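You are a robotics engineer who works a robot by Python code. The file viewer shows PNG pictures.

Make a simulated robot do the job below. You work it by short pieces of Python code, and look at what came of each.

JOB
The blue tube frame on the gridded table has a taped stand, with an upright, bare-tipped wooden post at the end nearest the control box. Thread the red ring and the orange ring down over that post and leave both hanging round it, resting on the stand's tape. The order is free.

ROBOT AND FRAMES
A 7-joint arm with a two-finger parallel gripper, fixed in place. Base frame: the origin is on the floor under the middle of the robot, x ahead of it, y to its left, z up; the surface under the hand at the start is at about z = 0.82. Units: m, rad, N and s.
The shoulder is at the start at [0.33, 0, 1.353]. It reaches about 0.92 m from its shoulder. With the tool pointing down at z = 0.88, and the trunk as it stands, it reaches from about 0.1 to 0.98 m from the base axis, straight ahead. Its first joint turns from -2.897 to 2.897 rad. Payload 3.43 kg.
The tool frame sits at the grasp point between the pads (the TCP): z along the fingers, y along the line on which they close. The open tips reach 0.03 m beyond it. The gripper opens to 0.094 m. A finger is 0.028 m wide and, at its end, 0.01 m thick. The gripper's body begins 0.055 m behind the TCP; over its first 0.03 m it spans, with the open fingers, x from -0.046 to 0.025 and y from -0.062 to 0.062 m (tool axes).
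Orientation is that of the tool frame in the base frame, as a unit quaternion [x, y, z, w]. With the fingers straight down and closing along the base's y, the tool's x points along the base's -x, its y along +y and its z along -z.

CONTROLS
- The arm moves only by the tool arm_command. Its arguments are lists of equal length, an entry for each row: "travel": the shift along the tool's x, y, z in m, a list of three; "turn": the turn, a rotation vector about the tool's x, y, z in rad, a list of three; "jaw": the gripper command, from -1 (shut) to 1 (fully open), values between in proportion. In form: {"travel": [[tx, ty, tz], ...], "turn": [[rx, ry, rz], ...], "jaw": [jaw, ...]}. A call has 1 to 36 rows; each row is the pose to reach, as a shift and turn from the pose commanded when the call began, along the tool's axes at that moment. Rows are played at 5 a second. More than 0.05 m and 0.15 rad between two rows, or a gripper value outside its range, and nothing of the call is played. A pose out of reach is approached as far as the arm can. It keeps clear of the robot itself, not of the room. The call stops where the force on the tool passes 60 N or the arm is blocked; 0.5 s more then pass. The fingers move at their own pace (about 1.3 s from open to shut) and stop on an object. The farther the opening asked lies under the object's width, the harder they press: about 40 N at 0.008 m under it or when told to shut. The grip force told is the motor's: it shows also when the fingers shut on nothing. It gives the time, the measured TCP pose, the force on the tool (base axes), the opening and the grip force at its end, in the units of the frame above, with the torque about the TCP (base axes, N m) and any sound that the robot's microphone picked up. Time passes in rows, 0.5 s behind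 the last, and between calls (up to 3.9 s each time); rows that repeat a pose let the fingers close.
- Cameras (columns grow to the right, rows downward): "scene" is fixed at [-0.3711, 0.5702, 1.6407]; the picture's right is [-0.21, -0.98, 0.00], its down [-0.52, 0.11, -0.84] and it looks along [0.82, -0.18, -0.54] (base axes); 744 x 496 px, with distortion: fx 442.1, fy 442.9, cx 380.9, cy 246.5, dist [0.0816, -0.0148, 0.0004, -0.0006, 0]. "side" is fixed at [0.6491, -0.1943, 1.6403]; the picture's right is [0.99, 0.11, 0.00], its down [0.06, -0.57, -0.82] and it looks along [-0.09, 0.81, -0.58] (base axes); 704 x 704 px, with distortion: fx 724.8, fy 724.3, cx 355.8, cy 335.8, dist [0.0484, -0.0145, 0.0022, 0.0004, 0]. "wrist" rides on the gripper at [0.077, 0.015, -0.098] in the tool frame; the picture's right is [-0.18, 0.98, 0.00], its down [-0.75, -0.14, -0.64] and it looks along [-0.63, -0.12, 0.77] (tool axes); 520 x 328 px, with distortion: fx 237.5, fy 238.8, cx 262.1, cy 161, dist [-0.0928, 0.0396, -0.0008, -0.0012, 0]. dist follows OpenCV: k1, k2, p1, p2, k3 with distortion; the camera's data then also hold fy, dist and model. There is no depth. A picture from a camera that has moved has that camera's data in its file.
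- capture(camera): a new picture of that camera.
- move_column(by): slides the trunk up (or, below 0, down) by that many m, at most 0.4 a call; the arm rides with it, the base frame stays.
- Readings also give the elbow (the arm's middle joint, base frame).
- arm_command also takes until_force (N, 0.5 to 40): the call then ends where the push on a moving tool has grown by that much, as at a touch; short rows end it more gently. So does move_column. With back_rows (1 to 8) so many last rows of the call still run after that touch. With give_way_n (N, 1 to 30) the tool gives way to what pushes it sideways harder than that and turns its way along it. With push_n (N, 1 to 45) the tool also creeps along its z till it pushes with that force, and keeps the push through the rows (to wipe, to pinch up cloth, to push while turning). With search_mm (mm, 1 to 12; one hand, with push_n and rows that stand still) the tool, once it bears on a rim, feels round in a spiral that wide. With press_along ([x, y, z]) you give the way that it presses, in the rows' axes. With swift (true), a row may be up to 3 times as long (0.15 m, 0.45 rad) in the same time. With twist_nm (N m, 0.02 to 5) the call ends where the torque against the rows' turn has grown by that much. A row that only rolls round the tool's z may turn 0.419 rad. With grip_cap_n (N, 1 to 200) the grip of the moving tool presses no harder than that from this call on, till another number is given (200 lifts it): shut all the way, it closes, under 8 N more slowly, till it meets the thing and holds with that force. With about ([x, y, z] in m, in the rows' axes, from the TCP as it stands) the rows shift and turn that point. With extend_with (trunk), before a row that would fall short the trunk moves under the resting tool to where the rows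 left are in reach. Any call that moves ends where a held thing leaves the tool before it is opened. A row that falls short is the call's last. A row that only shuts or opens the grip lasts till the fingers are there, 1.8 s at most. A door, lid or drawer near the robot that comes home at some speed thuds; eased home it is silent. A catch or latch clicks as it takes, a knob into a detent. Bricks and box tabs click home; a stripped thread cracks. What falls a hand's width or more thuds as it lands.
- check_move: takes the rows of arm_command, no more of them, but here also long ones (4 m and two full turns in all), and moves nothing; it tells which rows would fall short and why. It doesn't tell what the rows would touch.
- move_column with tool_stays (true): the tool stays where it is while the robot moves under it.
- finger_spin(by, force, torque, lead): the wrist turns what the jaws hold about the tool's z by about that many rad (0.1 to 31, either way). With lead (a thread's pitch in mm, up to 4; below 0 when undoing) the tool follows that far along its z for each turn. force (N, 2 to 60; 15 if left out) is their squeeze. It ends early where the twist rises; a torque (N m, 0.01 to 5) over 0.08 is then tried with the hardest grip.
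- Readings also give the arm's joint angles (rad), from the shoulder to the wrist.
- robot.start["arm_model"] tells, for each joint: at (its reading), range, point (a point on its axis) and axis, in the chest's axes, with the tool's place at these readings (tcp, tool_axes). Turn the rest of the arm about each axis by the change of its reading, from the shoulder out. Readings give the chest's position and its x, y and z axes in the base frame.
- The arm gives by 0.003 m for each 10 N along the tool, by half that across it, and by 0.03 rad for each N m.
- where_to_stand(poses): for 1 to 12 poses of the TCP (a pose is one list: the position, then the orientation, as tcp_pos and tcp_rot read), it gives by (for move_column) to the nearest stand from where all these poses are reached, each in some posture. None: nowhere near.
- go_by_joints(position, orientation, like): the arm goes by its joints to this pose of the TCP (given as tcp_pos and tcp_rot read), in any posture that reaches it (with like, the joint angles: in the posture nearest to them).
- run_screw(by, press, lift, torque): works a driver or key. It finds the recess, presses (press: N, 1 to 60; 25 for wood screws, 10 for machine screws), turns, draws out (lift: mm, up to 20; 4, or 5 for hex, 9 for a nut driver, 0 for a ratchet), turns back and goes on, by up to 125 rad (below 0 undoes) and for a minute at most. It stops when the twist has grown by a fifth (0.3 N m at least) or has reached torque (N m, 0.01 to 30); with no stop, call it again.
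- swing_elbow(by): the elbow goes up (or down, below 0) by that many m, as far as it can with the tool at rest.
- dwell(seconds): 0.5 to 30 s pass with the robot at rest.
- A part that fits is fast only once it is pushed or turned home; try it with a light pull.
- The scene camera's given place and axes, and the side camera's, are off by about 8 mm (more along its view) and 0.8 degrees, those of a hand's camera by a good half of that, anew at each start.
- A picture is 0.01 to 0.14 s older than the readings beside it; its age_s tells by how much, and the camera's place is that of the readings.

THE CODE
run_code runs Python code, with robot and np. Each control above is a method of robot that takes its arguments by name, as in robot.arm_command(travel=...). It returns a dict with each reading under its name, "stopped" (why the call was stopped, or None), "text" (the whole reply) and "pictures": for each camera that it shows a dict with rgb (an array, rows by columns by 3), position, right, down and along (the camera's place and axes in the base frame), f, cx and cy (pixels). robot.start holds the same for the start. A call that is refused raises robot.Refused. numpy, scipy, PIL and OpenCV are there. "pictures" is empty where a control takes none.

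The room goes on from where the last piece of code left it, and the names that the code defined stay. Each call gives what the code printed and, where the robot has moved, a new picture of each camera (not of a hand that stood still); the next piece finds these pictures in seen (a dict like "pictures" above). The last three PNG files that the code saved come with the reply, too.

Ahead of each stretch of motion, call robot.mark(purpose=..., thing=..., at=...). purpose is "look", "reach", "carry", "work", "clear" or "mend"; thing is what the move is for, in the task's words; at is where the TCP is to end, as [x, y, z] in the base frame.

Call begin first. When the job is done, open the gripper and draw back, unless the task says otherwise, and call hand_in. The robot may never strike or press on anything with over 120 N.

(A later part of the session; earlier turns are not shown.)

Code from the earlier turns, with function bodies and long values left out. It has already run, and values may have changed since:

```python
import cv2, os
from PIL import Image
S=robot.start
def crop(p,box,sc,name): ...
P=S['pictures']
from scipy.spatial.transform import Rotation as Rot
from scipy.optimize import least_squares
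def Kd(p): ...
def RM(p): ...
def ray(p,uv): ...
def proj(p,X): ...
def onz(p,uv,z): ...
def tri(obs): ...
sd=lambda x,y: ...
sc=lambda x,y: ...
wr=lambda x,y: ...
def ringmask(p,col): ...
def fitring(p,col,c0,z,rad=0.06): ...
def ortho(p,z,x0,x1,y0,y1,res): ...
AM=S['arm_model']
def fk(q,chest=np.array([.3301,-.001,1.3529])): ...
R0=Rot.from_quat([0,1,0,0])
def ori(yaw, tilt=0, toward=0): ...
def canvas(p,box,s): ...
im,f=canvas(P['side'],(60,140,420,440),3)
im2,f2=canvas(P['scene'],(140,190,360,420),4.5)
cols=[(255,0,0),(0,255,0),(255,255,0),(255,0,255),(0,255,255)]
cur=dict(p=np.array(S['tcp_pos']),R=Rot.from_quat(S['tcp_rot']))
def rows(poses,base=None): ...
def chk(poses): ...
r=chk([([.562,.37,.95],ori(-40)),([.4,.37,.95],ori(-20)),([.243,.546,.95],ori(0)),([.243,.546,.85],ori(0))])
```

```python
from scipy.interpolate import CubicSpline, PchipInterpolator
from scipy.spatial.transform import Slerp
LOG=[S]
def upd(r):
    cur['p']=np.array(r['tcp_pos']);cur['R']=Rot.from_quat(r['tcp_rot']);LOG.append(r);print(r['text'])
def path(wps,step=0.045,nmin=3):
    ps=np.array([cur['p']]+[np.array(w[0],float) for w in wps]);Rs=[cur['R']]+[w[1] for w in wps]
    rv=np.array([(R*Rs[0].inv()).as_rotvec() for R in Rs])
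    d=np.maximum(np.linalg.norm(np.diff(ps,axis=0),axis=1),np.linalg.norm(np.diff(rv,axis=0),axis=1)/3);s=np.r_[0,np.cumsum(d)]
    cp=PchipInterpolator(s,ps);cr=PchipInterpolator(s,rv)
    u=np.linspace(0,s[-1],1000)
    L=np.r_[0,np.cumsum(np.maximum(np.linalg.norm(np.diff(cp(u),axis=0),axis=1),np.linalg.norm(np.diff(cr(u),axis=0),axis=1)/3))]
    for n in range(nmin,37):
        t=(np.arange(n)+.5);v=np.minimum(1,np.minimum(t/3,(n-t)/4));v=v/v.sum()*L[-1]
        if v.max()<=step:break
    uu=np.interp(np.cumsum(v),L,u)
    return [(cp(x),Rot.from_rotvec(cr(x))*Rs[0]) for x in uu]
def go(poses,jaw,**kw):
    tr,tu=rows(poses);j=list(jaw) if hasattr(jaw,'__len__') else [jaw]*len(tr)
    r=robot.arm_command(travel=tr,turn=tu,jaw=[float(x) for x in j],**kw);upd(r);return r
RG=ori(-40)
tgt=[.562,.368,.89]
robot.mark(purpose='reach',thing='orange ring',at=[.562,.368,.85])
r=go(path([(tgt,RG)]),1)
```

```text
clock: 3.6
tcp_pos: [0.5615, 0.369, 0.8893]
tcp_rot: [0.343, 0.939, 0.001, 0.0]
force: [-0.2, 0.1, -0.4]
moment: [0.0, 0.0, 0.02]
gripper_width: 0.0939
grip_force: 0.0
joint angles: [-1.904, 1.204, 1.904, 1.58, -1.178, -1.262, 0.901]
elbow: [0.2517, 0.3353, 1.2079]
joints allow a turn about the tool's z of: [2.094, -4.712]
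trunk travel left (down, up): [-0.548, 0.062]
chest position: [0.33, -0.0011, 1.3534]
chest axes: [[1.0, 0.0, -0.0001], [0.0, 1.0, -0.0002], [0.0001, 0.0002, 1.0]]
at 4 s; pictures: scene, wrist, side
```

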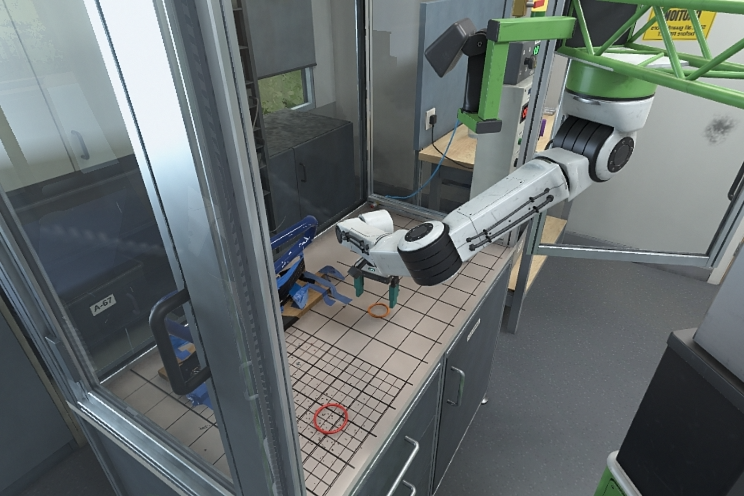

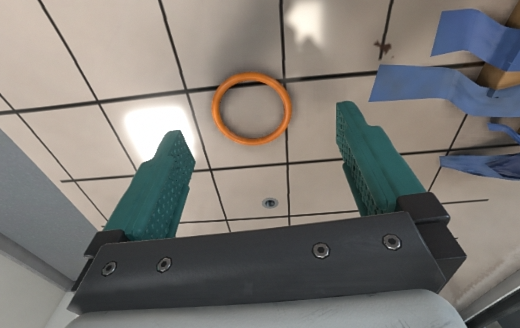

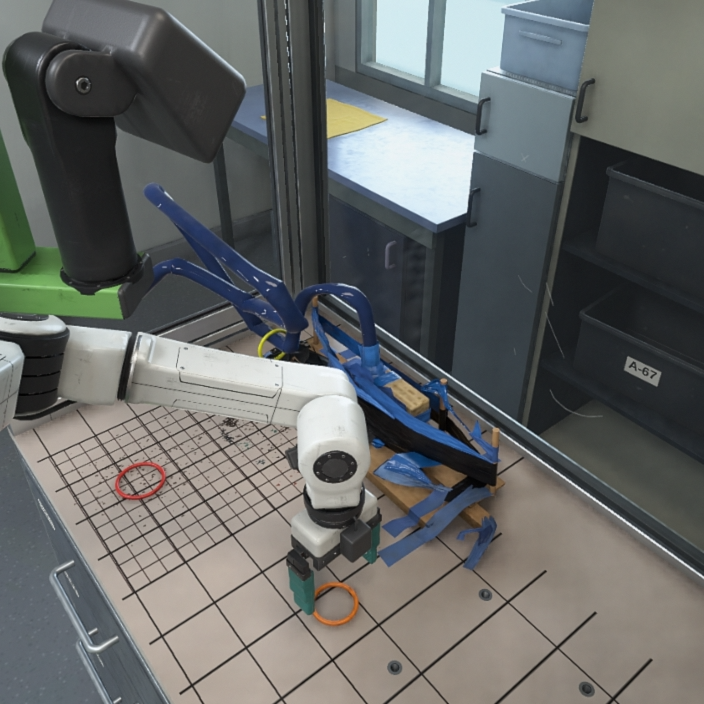

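```python
P1=dict(seen)
print(fitring(P1['wrist'],'orange',np.array([.562,.37]),.823))
w=P1['wrist']
im,f=canvas(w,(100,40,440,240),3.5)
for sy in (-1,1):
    for x in (-.014,.014):
        for y in (.047,.057):
            X=cur['p']+cur['R'].apply([x,sy*y,.03]);cv2.circle(im,f(proj(w,X)[0]),3,(255,0,0),-1)
Image.fromarray(im).save('a.png')
w=P1['side']
im,f=canvas(w,(270,500,410,640),7)
for sy in (-1,1):
    for x in (-.014,.014):
        for y in (.047,.057):
            X=cur['p']+cur['R'].apply([x,sy*y,.03]);cv2.circle(im,f(proj(w,X)[0]),3,(255,0,0),-1)
Image.fromarray(im).save('b.png')
Image.fromarray(np.vstack([np.hstack([ortho(p,.82,.4,.9,.1,.6,.001) for p in pp]) for pp in ([P['side'],P['scene']],[P['wrist'],P1['wrist']])])).save('c.png')
```

```text
(array([0.5605, 0.3527, 0.0285]), array([-0.0026,  0.0023]), 1311)
at 4 s; pictures: a.png, b.png, c.png
```

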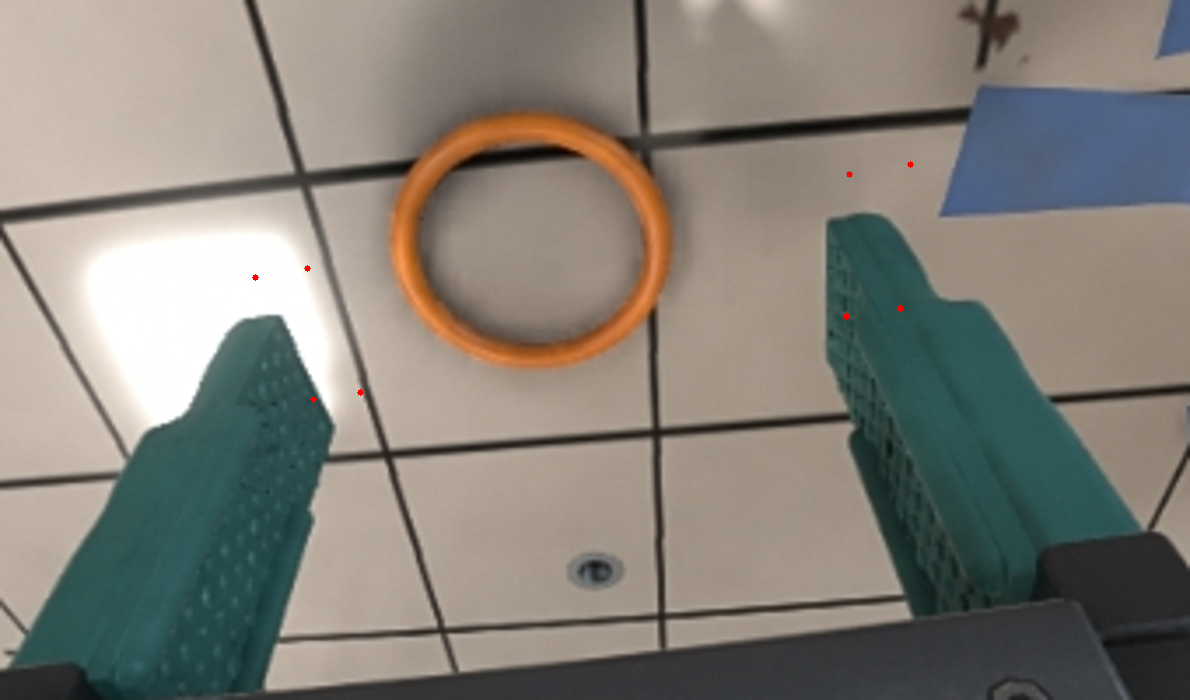

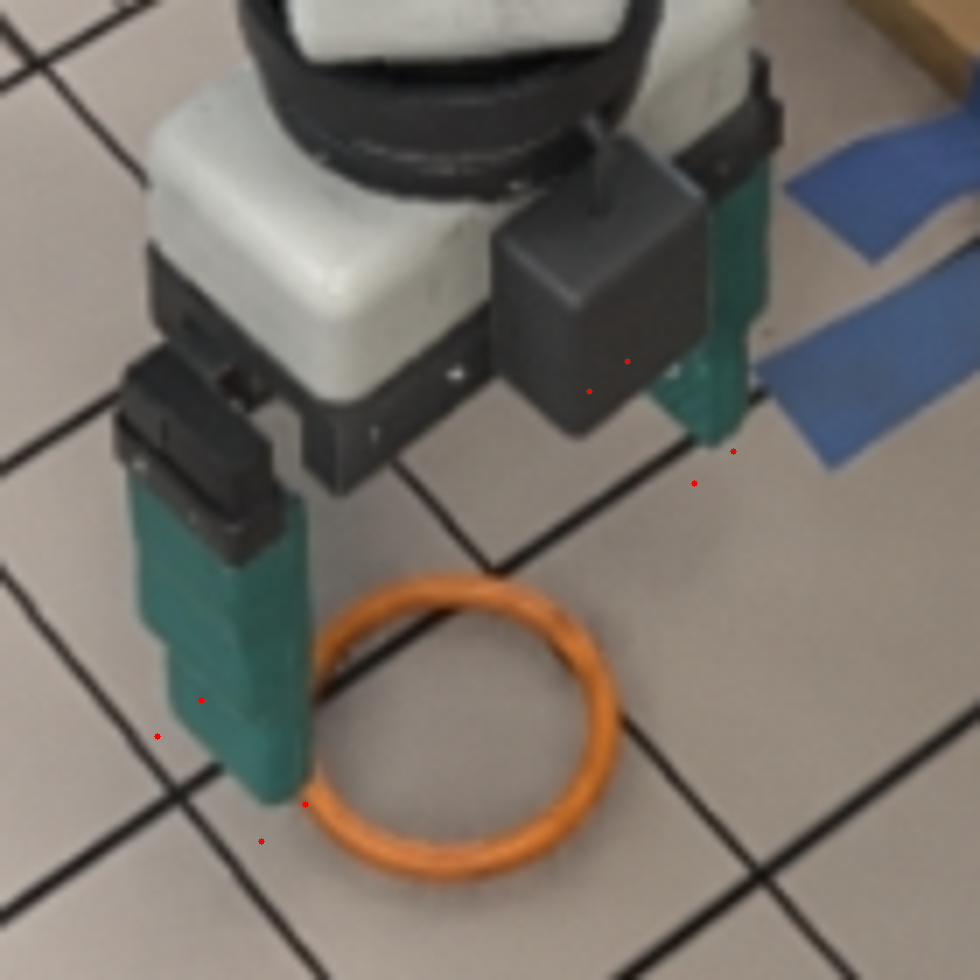

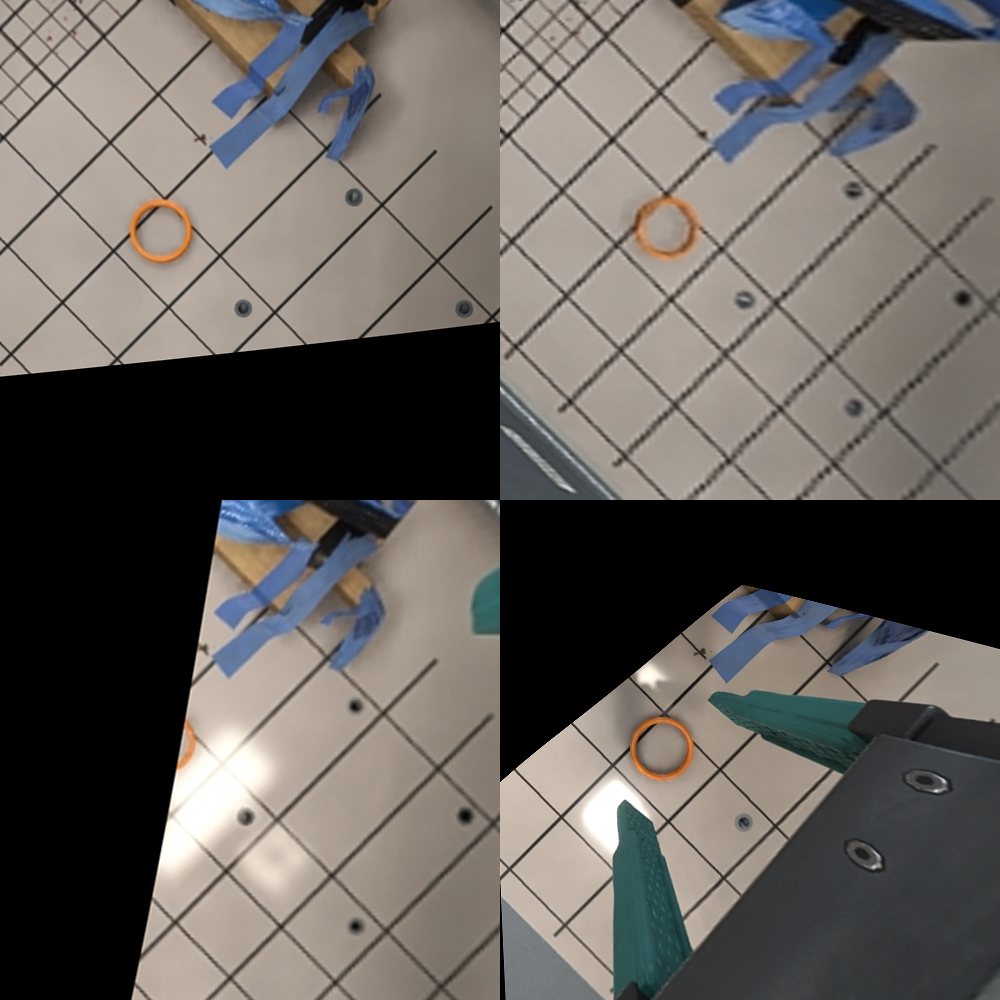

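```python
def hp(im):
    g=np.log(cv2.cvtColor(im,cv2.COLOR_RGB2GRAY).astype('f')+10)
    return cv2.GaussianBlur(g,(0,0),2.5)-cv2.GaussianBlur(g,(0,0),8)
def match(pa,pb,X,off=(0,0),z=.82,h=.018,s=.012,res=.0005):
    A=ortho(pa,z,X[0]-h-s,X[0]+h+s-1e-6,X[1]-h-s+1e-6,X[1]+h+s,res);Y=np.array(X[:2])+off
    B=ortho(pb,z,Y[0]-h-s,Y[0]+h+s-1e-6,Y[1]-h-s+1e-6,Y[1]+h+s,res)
    k=int(round(s/res))
    if (A[k:-k,k:-k].sum(2)==0).any() or (B[k:-k,k:-k].sum(2)==0).any(): return None
    c=cv2.matchTemplate(hp(B),hp(A)[k:-k,k:-k],cv2.TM_CCOEFF_NORMED);_,m,_,(i,j)=cv2.minMaxLoc(c)
    if m<.78 or min(i,j)<1 or max(i,j)>=c.shape[0]-1:return None
    di=.5*(c[j,i-1]-c[j,i+1])/(c[j,i-1]-2*c[j,i]+c[j,i+1]);dj=.5*(c[j-1,i]-c[j+1,i])/(c[j-1,i]-2*c[j,i]+c[j+1,i])
    return proj(pb,[Y[0]+(i+di-k)*res,Y[1]-(j+dj-k)*res,z])[0]
g0=np.array([.565,.402]);e1=np.array([.0555,-.0555]);e2=np.array([.052,.052])
cands=[g0+i*e1+j*e2 for i in range(-6,6) for j in range(-3,1)]+[np.array(x) for x in [(.643,.291),(.753,.403),(.864,.291),(.835,.448),(.89,.392),(.626,.433),(.602,.461),(.783,.394),(.838,.338),(.727,.342),(.675,.397),(.783,.286)]]
views={'side':P['side'],'scene':P['scene'],'w0':P['wrist'],'w1':P1['wrist']}
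tracks=[]
for X in cands:
    ob=[('side',proj(P['side'],[X[0],X[1],.82])[0])]
    for n,off in [('scene',(.003,.004)),('w0',(.002,-.008)),('w1',(0,-.014))]:
        m=match(P['side'],views[n],X,off)
        if m is not None: ob.append((n,m))
    if len(ob)>1: tracks.append(dict(X=np.r_[X,.82],ob=ob,table=True))
print([(np.round(t['X'][:2],2).tolist(),[o[0] for o in t['ob'][1:]]) for t in tracks])
tracks.append(dict(name='tip',X=np.array([.757,.552,.97]),ob=[('side',sd(580,400)),('w0',wr(647,400))],table=False))
tracks.append(dict(name='tip2',X=np.array([.686,.651,.97]),ob=[('side',sd(319,152)),('w0',wr(914,195))],table=False))
tracks.append(dict(name='spike',X=np.array([.733,.572,.967]),ob=[('side',sd(487,352)),('w0',wr(697,338))],table=False))
def cor(p,d):
    q=dict(p);R=RM(p);R2=R@Rot.from_rotvec(d[3:]).as_matrix();q['position']=np.array(p['position'])+R@d[:3];q['right'],q['down'],q['along']=R2.T;return q
uc=lambda x,y,b,s:(b[0]+x/s-.5,b[1]+y/s-.5)
T0=(np.array(S['tcp_pos']),Rot.from_quat(S['tcp_rot']));T1=(cur['p'].copy(),cur['R'])
fing=[('w1',T1,(1,.047),uc(828,219,(100,40),3.5),1),('w1',T1,(-1,.047),uc(827,357,(100,40),3.5),1),('w1',T1,(1,-.047),uc(281,316,(100,40),3.5),1),('w1',T1,(-1,-.047),uc(334,428,(100,40),3.5),1),
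('side',T1,(-1,-.056),uc(268,808,(270,500),7),1),('side',T1,(1,-.056),uc(169,712,(270,500),7),1),('side',T1,(-1,.047),uc(706,449,(270,500),7),1),
('side',T0,(1,-.056),uc(657,490,(120,160),3.3),2),('side',T0,(-1,-.056),uc(792,499,(120,160),3.3),2)]
kind=lambda n:0 if n=='side' else 1 if n=='scene' else 2
def BA():
    x0=np.r_[np.zeros(18),.82,.0135,np.concatenate([t['X'] for t in tracks])]
    def res(x):
        V={n:cor(p,x[6*kind(n):6*kind(n)+6]) for n,p in views.items()};X=x[20:].reshape(-1,3)
        sg=np.r_[.005,.005,.008,.008,.008,.008];o=[x[:6]/sg,x[6:12]/sg,x[12:18]/sg/.65,[(x[18]-.82)/.005,(x[19]-.0135)/.001]]
        for n in V:
            ii=[(i,uv) for i,t in enumerate(tracks) for m,uv in t['ob'] if m==n]
            if ii:o.append((proj(V[n],X[[i for i,_ in ii]])-np.array([u for _,u in ii])).ravel()/.35)
        o.append([(X[i,2]-x[18])/.0003 for i,t in enumerate(tracks) if t['table']])
        for n,T,(sx,y),uv,s in fing:o.append((proj(V[n],T[0]+T[1].apply([sx*x[19],y,.03]))[0]-uv)/s)
        return np.concatenate(o)
    r=least_squares(res,x0,loss='soft_l1',x_scale=.001)
    x=r.x;C=np.sqrt(np.diag(np.linalg.inv(r.jac.T@r.jac)))
    print('cams',x[:18].reshape(3,6),'table',x[18],C[18],'hw',x[19],'rms',np.sqrt(np.mean(r.fun**2)),'max',np.abs(r.fun).max(),'fing',r.fun[-2*len(fing):].round(1))
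    for i,t in enumerate(tracks):
        t['X']=x[20+3*i:23+3*i]
        if not t['table']:print(t['name'],t['X'],C[20+3*i:23+3*i])
    return dict(side=x[:6],scene=x[6:12],wrist=x[12:18])
D=BA()
C=lambda pics,n:cor(pics[n],D[n])
for pics,n in [(P,'side'),(P1,'wrist')]:print(fitring(C(pics,n),'orange',np.array([.562,.37]),.823))
for pics,n in [(P,'side'),(P,'scene')]:print(fitring(C(pics,n),'red',np.array([.242,.544]),.823))
```

```text
[([0.13, 0.52], ['scene']), ([0.18, 0.58], ['scene']), ([0.19, 0.47], ['scene']), ([0.24, 0.52], ['scene']), ([0.29, 0.57], ['scene']), ([0.24, 0.41], ['scene']), ([0.29, 0.46], ['scene']), ([0.35, 0.52], ['scene']), ([0.4, 0.57], ['scene']), ([0.3, 0.36], ['scene']), ([0.35, 0.41], ['scene']), ([0.4, 0.46], ['scene']), ([0.45, 0.51], ['scene']), ([0.35, 0.3], ['scene']), ([0.41, 0.35], ['scene']), ([0.46, 0.41], ['scene']), ([0.51, 0.46], ['scene']), ([0.41, 0.25], ['scene']), ([0.46, 0.3], ['scene', 'w1']), ([0.51, 0.35], ['scene', 'w1']), ([0.57, 0.29], ['scene', 'w1']), ([0.62, 0.35], ['scene', 'w1']), ([0.68, 0.29], ['scene', 'w0', 'w1']), ([0.64, 0.29], ['w0', 'w1']), ([0.84, 0.45], ['scene', 'w0', 'w1']), ([0.89, 0.39], ['w0']), ([0.63, 0.43], ['scene', 'w0']), ([0.6, 0.46], ['scene', 'w1']), ([0.78, 0.39], ['scene', 'w0']), ([0.84, 0.34], ['w0']), ([0.73, 0.34], ['scene', 'w0']), ([0.68, 0.4], ['scene', 'w0']), ([0.78, 0.29], ['w0'])]
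cams [[-0.0015 -0.0024  0.0116 -0.0117 -0.0017 -0.002 ]
 [ 0.0022  0.0001 -0.0043 -0.001   0.0077  0.0004]
 [ 0.0048 -0.0078  0.0005 -0.0018 -0.0021  0.    ]] table 0.8184295664491769 0.0007220856501355042 hw 0.013552368011067321 rms 0.9290618035315439 max 9.124230226346656 fing [-1.1  0.7 -0.9 -0.4  0.4 -0.8  0.9  0.3  1.  -0.2  0.6 -1.2  0.2  0.2
  0.1 -0.4 -1.  -0.6]
tip [0.7563 0.5599 0.9541] [0.001  0.0016 0.0017]
tip2 [0.6851 0.6633 0.9505] [0.0012 0.0019 0.0022]
spike [0.7323 0.5809 0.9501] [0.001  0.0016 0.0018]
(array([0.5593, 0.3604, 0.0277]), array([-0.0029,  0.0028]), 567)
(array([0.5589, 0.362 , 0.0276]), array([-0.0025,  0.0023]), 1311)
(array([0.2436, 0.5349, 0.0336]), array([-0.004 ,  0.0038]), 502)
(array([0.2414, 0.5365, 0.0338]), array([-0.0033,  0.0034]), 258)
at 4 s; pictures: none, as the robot has not moved
```

```python
g=np.array([.5596,.3614,.8488])
robot.mark(purpose='reach',thing='orange ring',at=g.tolist())
r=go(path([(g+[0,0,.012],RG),(g,RG)],step=.008),1,until_force=2.5)
if r['stopped'] is None:
    r=go([(cur['p'],cur['R'])],-1,grip_cap_n=12)
```

```text
clock: 6.2
tcp_pos: [0.559, 0.3619, 0.8505]
tcp_rot: [0.342, 0.94, -0.003, 0.001]
force: [-1.4, -0.3, -0.2]
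moment: [0.04, 0.01, 0.05]
gripper_width: 0.0938
grip_force: 0.1
joint angles: [-1.895, 1.14, 1.939, 1.508, -1.138, -1.213, 0.927]
elbow: [0.2589, 0.3248, 1.1859]
joints allow a turn about the tool's z of: [2.094, -4.538]
trunk travel left (down, up): [-0.548, 0.062]
chest position: [0.33, -0.0011, 1.3534]
chest axes: [[1.0, 0.0, -0.0001], [0.0, 1.0, -0.0002], [0.0001, 0.0002, 1.0]]
clock: 9.2
tcp_pos: [0.5592, 0.3616, 0.8502]
tcp_rot: [0.343, 0.939, 0.0, -0.001]
force: [0.1, 0.3, 1.0]
mean force: [-0.11, 0.13, 0.87]
moment: [0.0, -0.03, 0.01]
gripper_width: 0.0604
grip_force: 10.1
joint angles: [-1.895, 1.14, 1.939, 1.511, -1.131, -1.213, 0.92]
elbow: [0.2589, 0.3248, 1.1859]
joints allow a turn about the tool's z of: [2.094, -4.538]
trunk travel left (down, up): [-0.548, 0.062]
chest position: [0.33, -0.0011, 1.3534]
chest axes: [[1.0, 0.0, -0.0001], [0.0, 1.0, -0.0001], [0.0001, 0.0001, 1.0]]
at 9 s; pictures: scene, wrist, side
```

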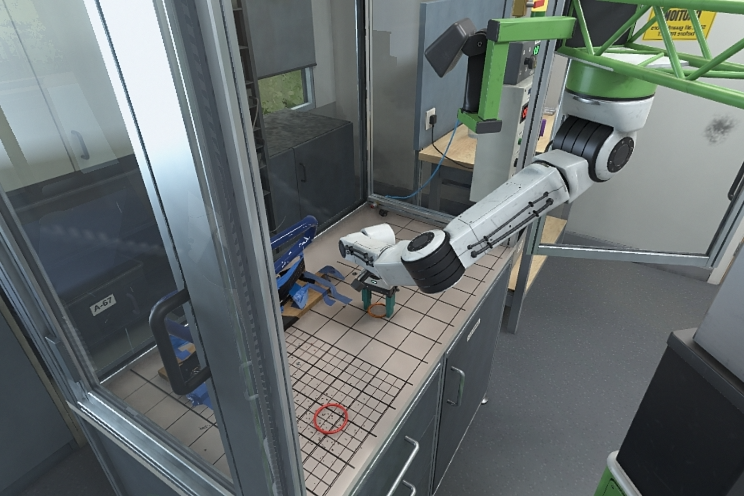

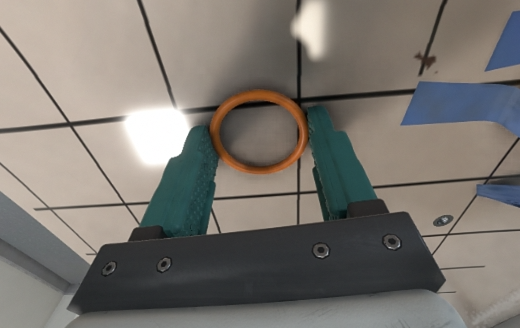

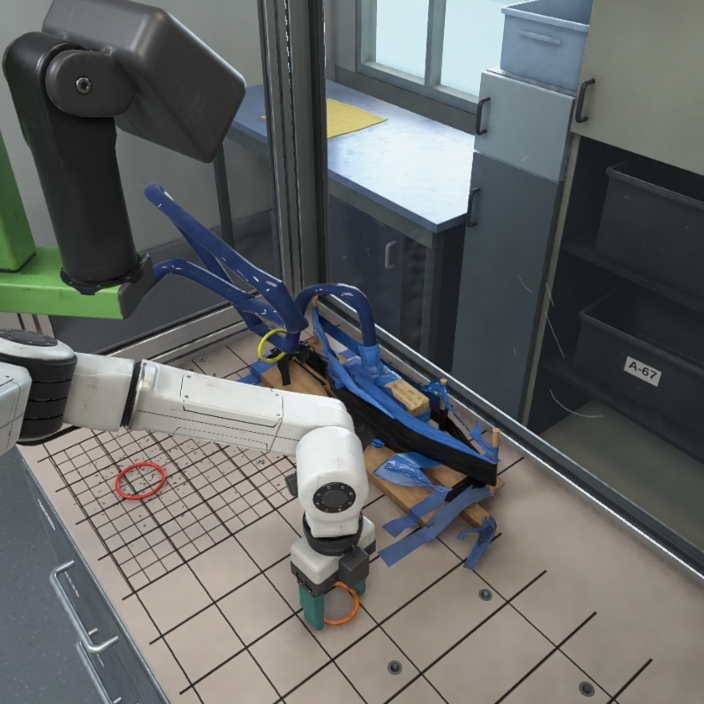

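```python
P2=dict(seen);T2=(cur['p'].copy(),cur['R'])
views['w2']=P2['wrist']
for t in tracks:
    if t['table']:
        src=[o for o in t['ob'] if o[0]=='w1']
        if src:
            X=onz(C(P1,'wrist'),src[0][1],.819);m=match(C(P1,'wrist'),C(P2,'wrist'),X,z=.819)
            if m is not None:t['ob'].append(('w2',m))
D=BA()
crop(P2['wrist'],(160,60,360,200),5,'a.png')
print(fitring(C(P2,'wrist'),'orange',cur['p'],.8225),cur['p'])
print('tube',tri([(C(P,'side'),(279,289)),(C(P,'scene'),sc(355,205))]),tri([(C(P,'side'),(297,322)),(C(P,'scene'),sc(355,275))]))
def elbow(p,R,sw,sh=np.array([.33,0,1.353])):
    W=np.array(p)-R.apply([0,0,.205]);d=np.linalg.norm(W-sh);u=(W-sh)/d
    a=(.373**2-.3305**2+d*d)/(2*d);h=np.sqrt(max(0,.373**2-a*a));l=np.cross([0,0,1],u);l/=np.linalg.norm(l);up=np.cross(u,l)
    return sh+a*u+h*(np.cos(sw)*l+np.sin(sw)*up),W,d
tube=np.vstack([np.linspace(a,b,30) for a,b in [([.48,.53,1.17],[.5,.535,1.12]),([.48,.53,1.17],[.23,.79,1.18]),([.5,.535,1.12],[.29,.69,1.11])]])
print(elbow(cur['p'],cur['R'],0))
for tilt,tw in [(15,240),(20,250),(22,265),(25,270)]:
    R=ori(-40,tilt,tw)
    for z in (.99,.93):
        p=np.array([.768,.55,z])-R.apply([0,0,.027]);E,W,d=elbow(p,R,0)
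        F=np.linspace(E,W,30);print(tilt,tw,z,E,W,round(d,3),np.linalg.norm(F[:,None]-tube[None],axis=2).min().round(3))
for p,tl in [([.56,.36,.95],0),([.62,.38,.97],6),([.68,.44,1.01],12),([.73,.5,1.02],18)]:
    E,W,d=elbow(p,ori(-40,tl,260),0);F=np.linspace(E,W,30);print(p,E,W,round(d,3),np.linalg.norm(F[:,None]-tube[None],axis=2).min().round(3))
```

```text
cams [[-0.0016 -0.0018  0.0117 -0.011  -0.0016 -0.0023]
 [ 0.0021 -0.0004 -0.0043 -0.0012  0.0075  0.0002]
 [ 0.0045 -0.0079  0.0005 -0.0019 -0.0011 -0.0003]] table 0.8185141365494734 0.0007140316530010944 hw 0.013538689289711334 rms 1.103958956640386 max 9.057754610865427 fing [-0.9  0.8 -0.7 -0.4  0.5 -0.8  0.9  0.3  0.9 -0.1  0.5 -1.1  0.2  0.3
  0.2 -0.6 -0.9 -0.8]
tip [0.7563 0.5603 0.954 ] [0.001  0.0016 0.0017]
tip2 [0.685  0.6638 0.9504] [0.0012 0.0019 0.0022]
spike [0.7323 0.5813 0.95  ] [0.0011 0.0016 0.0018]
(array([0.561 , 0.3633, 0.0278]), array([-0.0017,  0.0018]), 520) [0.5592 0.3616 0.8502]
tube (array([0.4758, 0.5317, 1.176 ]), [array([-0.6,  1.1]), array([-0.5, -0.5])]) (array([0.4951, 0.5335, 1.1292]), [array([-0.4,  0.7]), array([-0.3, -0.3])])
(array([0.2588, 0.3267, 1.1877]), array([0.5596, 0.3615, 1.0552]), np.float64(0.5215815136860955))
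15 240 0.99 [0.4526 0.3444 1.2788] [0.738  0.498  1.2141] 0.659 0.173
15 240 0.93 [0.4694 0.3294 1.247 ] [0.738  0.498  1.1541] 0.674 0.169
20 250 0.99 [0.4441 0.3465 1.2753] [0.7409 0.4754 1.208 ] 0.645 0.174
20 250 0.93 [0.4585 0.3326 1.2435] [0.7409 0.4754 1.148 ] 0.661 0.171
22 265 0.99 [0.4617 0.3399 1.2738] [0.7604 0.4634 1.2051] 0.65 0.188
22 265 0.93 [0.4766 0.3245 1.242 ] [0.7604 0.4634 1.1451] 0.666 0.188
25 270 0.99 [0.4662 0.3375 1.2712] [0.768  0.452  1.2003] 0.648 0.193
25 270 0.93 [0.4809 0.3216 1.2394] [0.768  0.452  1.1403] 0.664 0.194
[0.56, 0.36, 0.95] [0.2412 0.3444 1.2406] [0.56  0.36  1.155] 0.471 0.174
[0.62, 0.38, 0.97] [0.2952 0.3575 1.2524] [0.6163 0.3589 1.1739] 0.493 0.176
[0.68, 0.44, 1.01] [0.3501 0.3641 1.2746] [0.6726 0.398  1.2105] 0.544 0.169
[0.73, 0.5, 1.02] [0.4046 0.3577 1.2783] [0.719  0.4376 1.215 ] 0.602 0.171
at 9 s; pictures: a.png
```

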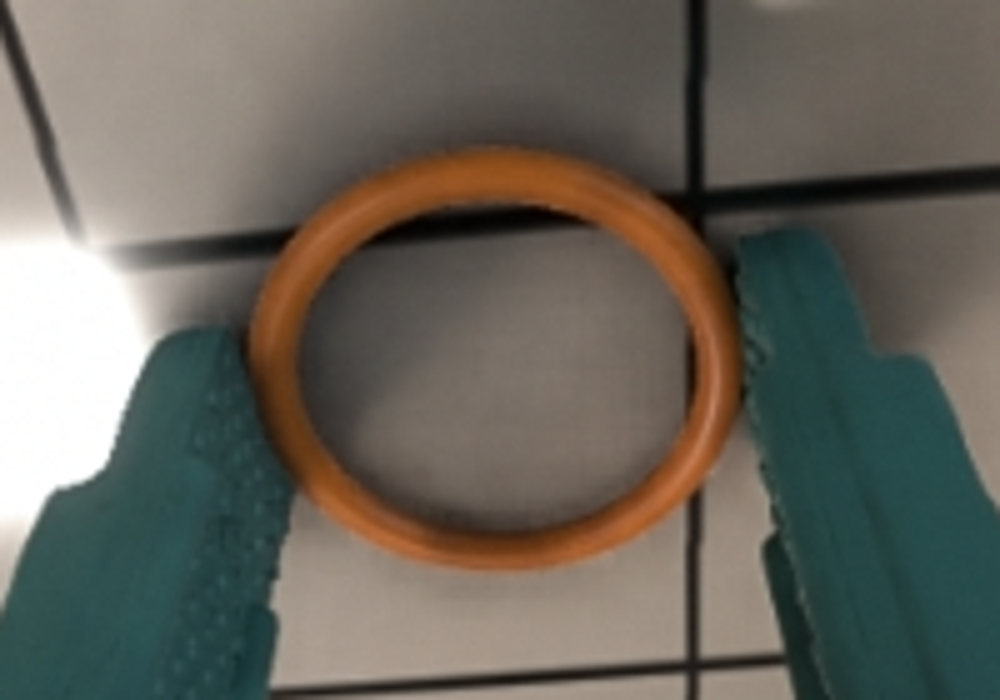

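```python
RP=ori(-40,20,260)
off=np.array([0,0,.028])
hov=np.array([.766,.552,.988])-RP.apply(off)
robot.mark(purpose='carry',thing='orange ring',at=(hov-[0,0,.055]).tolist())
pp=path([(cur['p']+[.003,.002,.05],RG),([.64,.42,1.0],ori(-40,8,260)),([.72,.505,1.028],ori(-40,17,260)),(hov,RP)],step=.03)
print(chk(pp)['text'],len(pp))
r=go(pp,-1)
```

```text
every row is in reach 16
clock: 12.9
tcp_pos: [0.7637, 0.5428, 1.014]
tcp_rot: [0.335, 0.927, 0.168, -0.031]
force: [0.1, 0.2, 0.2]
moment: [0.01, -0.01, -0.01]
gripper_width: 0.0604
grip_force: 9.3
joint angles: [-1.318, 1.374, 1.595, 0.808, -1.157, -1.213, 1.119]
elbow: [0.4563, 0.3416, 1.2809]
joints allow a turn about the tool's z of: [1.745, -4.189]
trunk travel left (down, up): [-0.548, 0.062]
chest position: [0.3304, -0.0002, 1.3532]
chest axes: [[1.0, 0.0, -0.0001], [0.0, 1.0, -0.0002], [0.0001, 0.0002, 1.0]]
at 13 s; pictures: scene, wrist, side
```

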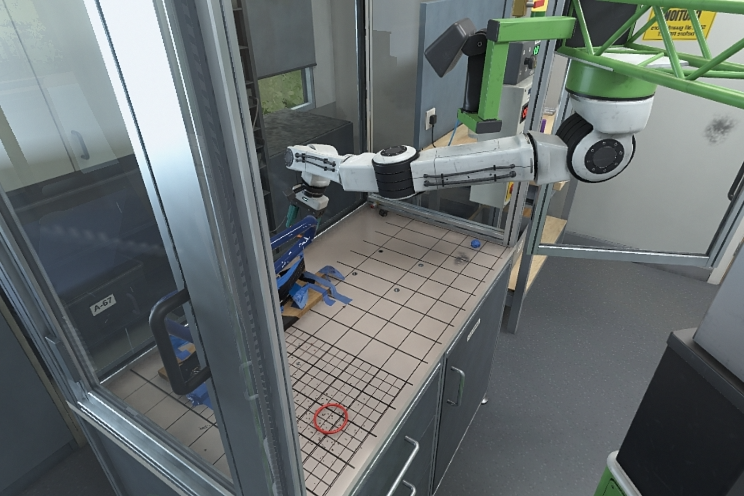

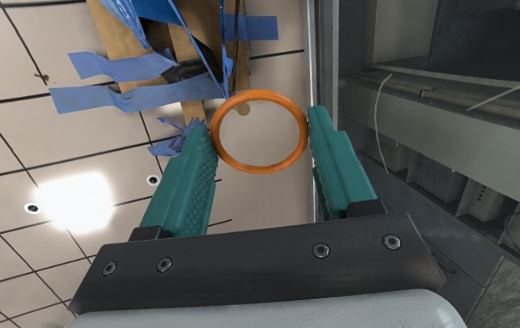

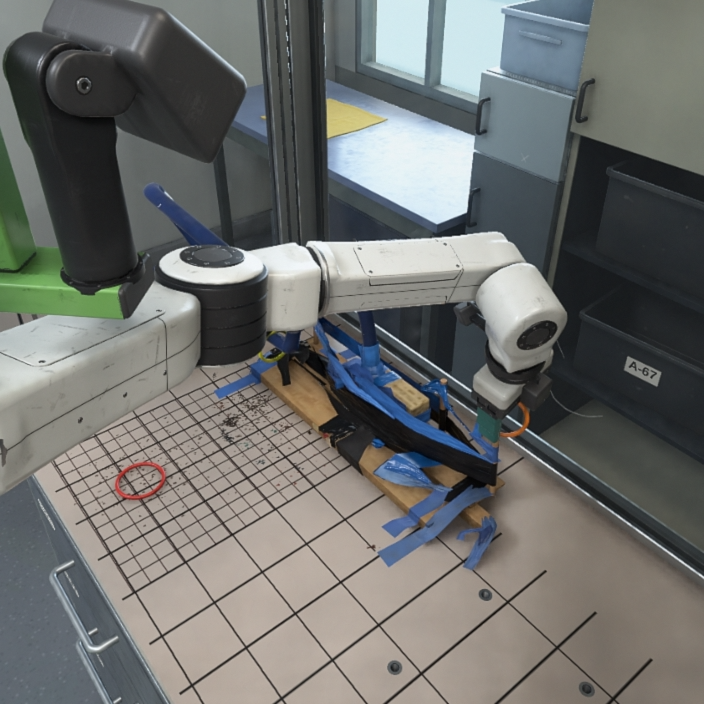

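```python
P3=dict(seen);T3=(cur['p'].copy(),cur['R'])
w=C(P3,'wrist');im,f=canvas(w,(140,0,340,190),6)
for t in tracks:
    if not t['table']:cv2.circle(im,f(proj(w,t['X'])[0]),3,(255,0,0),-1)
Image.fromarray(im).save('a.png')
```

```text
at 13 s; pictures: a.png
```

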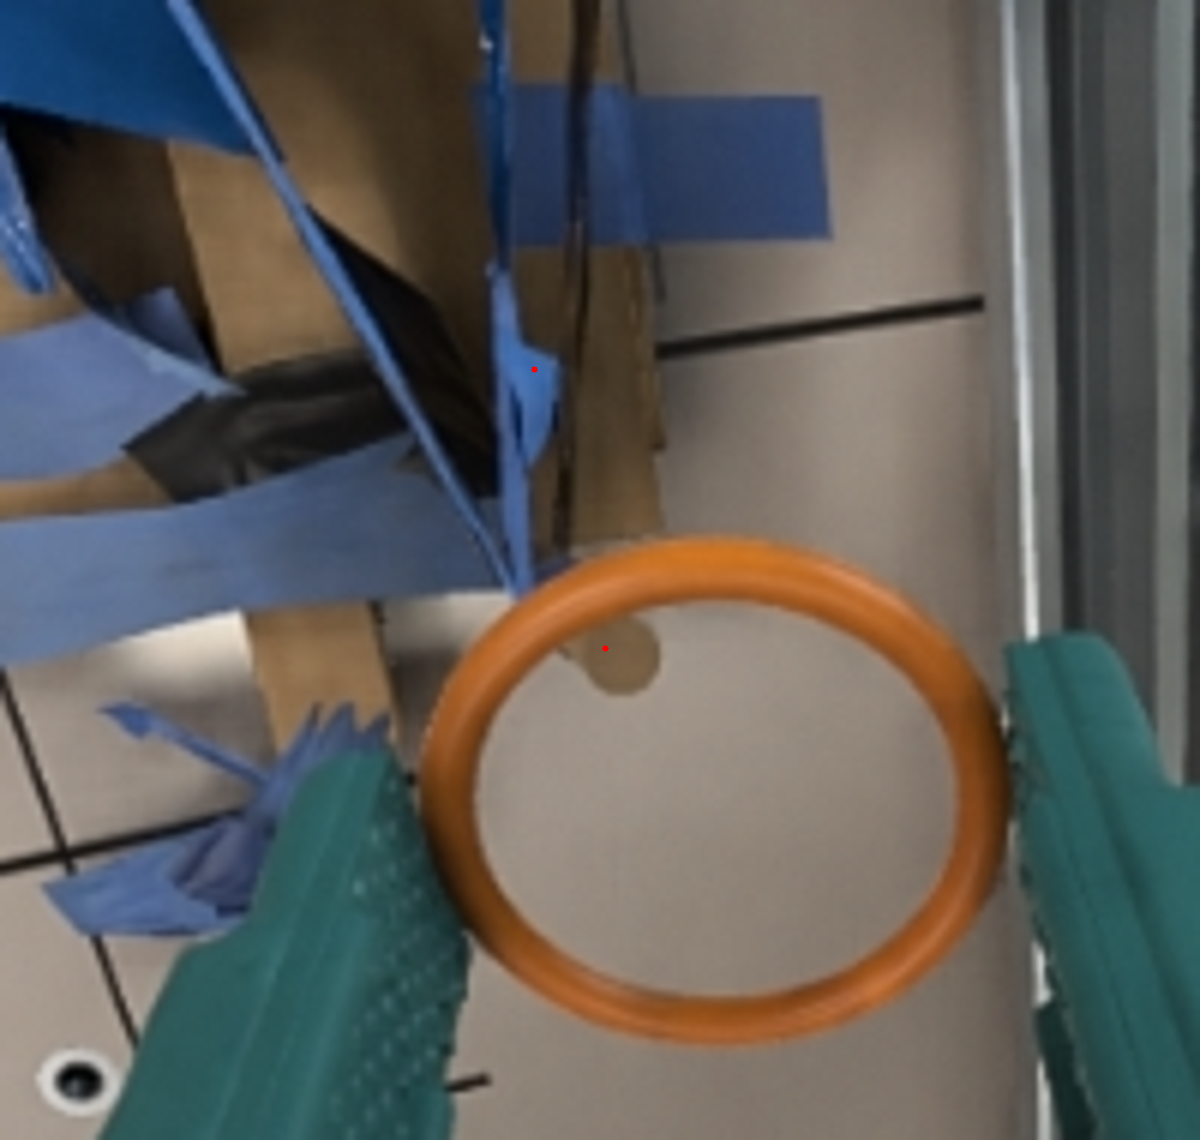

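```python
views['w3']=P3['wrist'];u3=lambda x,y:uc(x,y,(140,0),6)
for t in tracks:
    if t['table']:
        m=match(C(P,'side'),C(P3,'wrist'),onz(C(P,'side'),t['ob'][0][1],.819),z=.819)
        if m is not None and np.linalg.norm(m-proj(C(P3,'wrist'),t['X'])[0])<3:t['ob'].append(('w3',m))
    elif t['name']=='tip':t['ob'].append(('w3',u3(621,655)))
    elif t['name']=='spike':t['ob'].append(('w3',u3(554,364)))
# drop outliers
for t in tracks:
    if t['table']:
        t['ob']=[o for o in t['ob'] if o[0]=='side' or np.linalg.norm(proj(cor(views[o[0]],D[['side','scene','wrist'][kind(o[0])]]),t['X'])[0]-o[1])<1.5]
D=BA()
N={t['name']:t['X'] for t in tracks if not t['table']}
tip=N['tip']
for nm,a,b in [('tapetop',sd(577,480),wr(614,381)),('blacktop',sd(570,563),wr(588,362)),('blackbot',sd(566,673),wr(554,343))]:
    print(nm,tri([(C(P,'side'),a),(C(P,'wrist'),b)]))
dv=N['spike']-tip;dv[2]=0;dv/=np.linalg.norm(dv);nv=np.cross(dv,[0,0,1]);print('dir',np.degrees(np.arctan2(dv[1],dv[0])))
for xy in [(560,483),(535,463),(507,442),(487,352),(462,412),(420,370),(360,300)]:
    o,v=ray(C(P,'side'),sd(*xy));X=o+v*((tip-o)@nv)/(v@nv);print(xy,X,round((X-tip)@dv,4))
def ringpose(pics,T,col,Rr,box):
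    w=C(pics,'wrist');hsv=cv2.cvtColor(w['rgb'],cv2.COLOR_RGB2HSV).astype(int);h,s,v=hsv[...,0],hsv[...,1],hsv[...,2]
    m=((h>=7)&(h<=18)&(s>160)&(v>60)) if col=='orange' else (((h<7)|(h>170))&(s>120)&(v>40))
    mm=np.zeros_like(m);mm[box[1]:box[3],box[0]:box[2]]=1;ys,xs=np.nonzero(m&mm)
    V=T[1].inv().apply(np.array([ray(w,(x,y))[1] for x,y in zip(xs,ys)]));o=T[1].inv().apply(w['position']-T[0])
    def res(q):
        n=Rot.from_rotvec([q[3],q[4],0]).apply([0,0,1]);X=o+V*(((q[:3]-o)@n)/(V@n))[:,None]
        return (np.linalg.norm(X-q[:3],axis=1)-Rr)/np.linalg.norm(q[:3]-o)
    return least_squares(res,[0,0,.028,0,0]).x,len(xs)
print(ringpose(P3,T3,'orange',.0277,(205,88,312,180)))
```

```text
cams [[-0.002  -0.0017  0.0082 -0.0096 -0.0006 -0.0013]
 [-0.0001 -0.0018 -0.009  -0.0018  0.0095  0.0011]
 [ 0.0045 -0.0079  0.0001 -0.003  -0.0017  0.0007]] table 0.8185075796040391 0.0007144850703867802 hw 0.01361051642590682 rms 0.5340300666872102 max 4.755005816688416 fing [-1.   0.6 -0.8 -0.4  0.8 -0.9  1.3  0.3  1.  -0.1  0.5 -1.1 -0.   0.4
  0.2 -0.1 -1.  -0.3]
tip [0.758  0.5607 0.9545] [0.0006 0.0005 0.0011]
tip2 [0.6858 0.6634 0.9518] [0.0008 0.0018 0.0021]
spike [0.7336 0.5831 0.9492] [0.0006 0.0005 0.0013]
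tapetop (array([0.7583, 0.5561, 0.928 ]), [array([-0.8,  0.5]), array([0.3, 0.5])])
blacktop (array([0.7598, 0.5553, 0.897 ]), [array([-0.6,  0.4]), array([0.2, 0.4])])
blackbot (array([0.7634, 0.5528, 0.8563]), [array([-0.3,  0.2]), array([0.1, 0.2])])
dir 137.44266695456253
(560, 483) [0.7557 0.5628 0.9211] 0.0031
(535, 463) [0.749 0.569 0.922] 0.0122
(507, 442) [0.7414 0.5759 0.9226] 0.0225
(487, 352) [0.7335 0.5832 0.9493] 0.0332
(462, 412) [0.7292 0.5872 0.9223] 0.0391
(420, 370) [0.7171 0.5983 0.927 ] 0.0555
(360, 300) [0.6992 0.6147 0.9375] 0.0798
(array([ 0.0004,  0.0032,  0.0299, -0.0019, -0.0337]), 1964)
at 13 s; pictures: none, as the robot has not moved
```

```python
off=np.array([.0004,.002,.029])
ax=np.array([.759,.5595,0])
c=ax-.013*dv+[0,0,.9215]
pl=c-RP.apply(off)
robot.mark(purpose='carry',thing='orange ring',at=pl.tolist())
pp=path([(pl+[0,0,.045],RP),(pl,RP)],step=.008)
print(chk(pp)['text'],len(pp),pl)
r=go(pp,-1,until_force=2.5)
crop(robot.capture(camera='wrist')['pictures']['wrist'],(140,20,360,220),5,'a.png')
crop(robot.capture(camera='side')['pictures']['side'],(430,370,570,510),7,'b.png')
```

```text
every row is in reach 12 [0.7659 0.5393 0.9481]
clock: 16.3
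tcp_pos: [0.7666, 0.5405, 0.9484]
tcp_rot: [0.339, 0.924, 0.173, -0.03]
force: [0.6, 0.3, 0.7]
moment: [0.03, 0.01, -0.03]
gripper_width: 0.0604
grip_force: 9.4
joint angles: [-1.255, 1.288, 1.63, 0.675, -1.141, -1.091, 1.15]
elbow: [0.4777, 0.3288, 1.2451]
joints allow a turn about the tool's z of: [1.745, -4.189]
trunk travel left (down, up): [-0.548, 0.062]
chest position: [0.3299, 0.0002, 1.3527]
chest axes: [[1.0, 0.0, -0.0002], [0.0, 1.0, -0.0002], [0.0002, 0.0002, 1.0]]
at 16 s; pictures: scene, wrist, side, a.png, b.png
```

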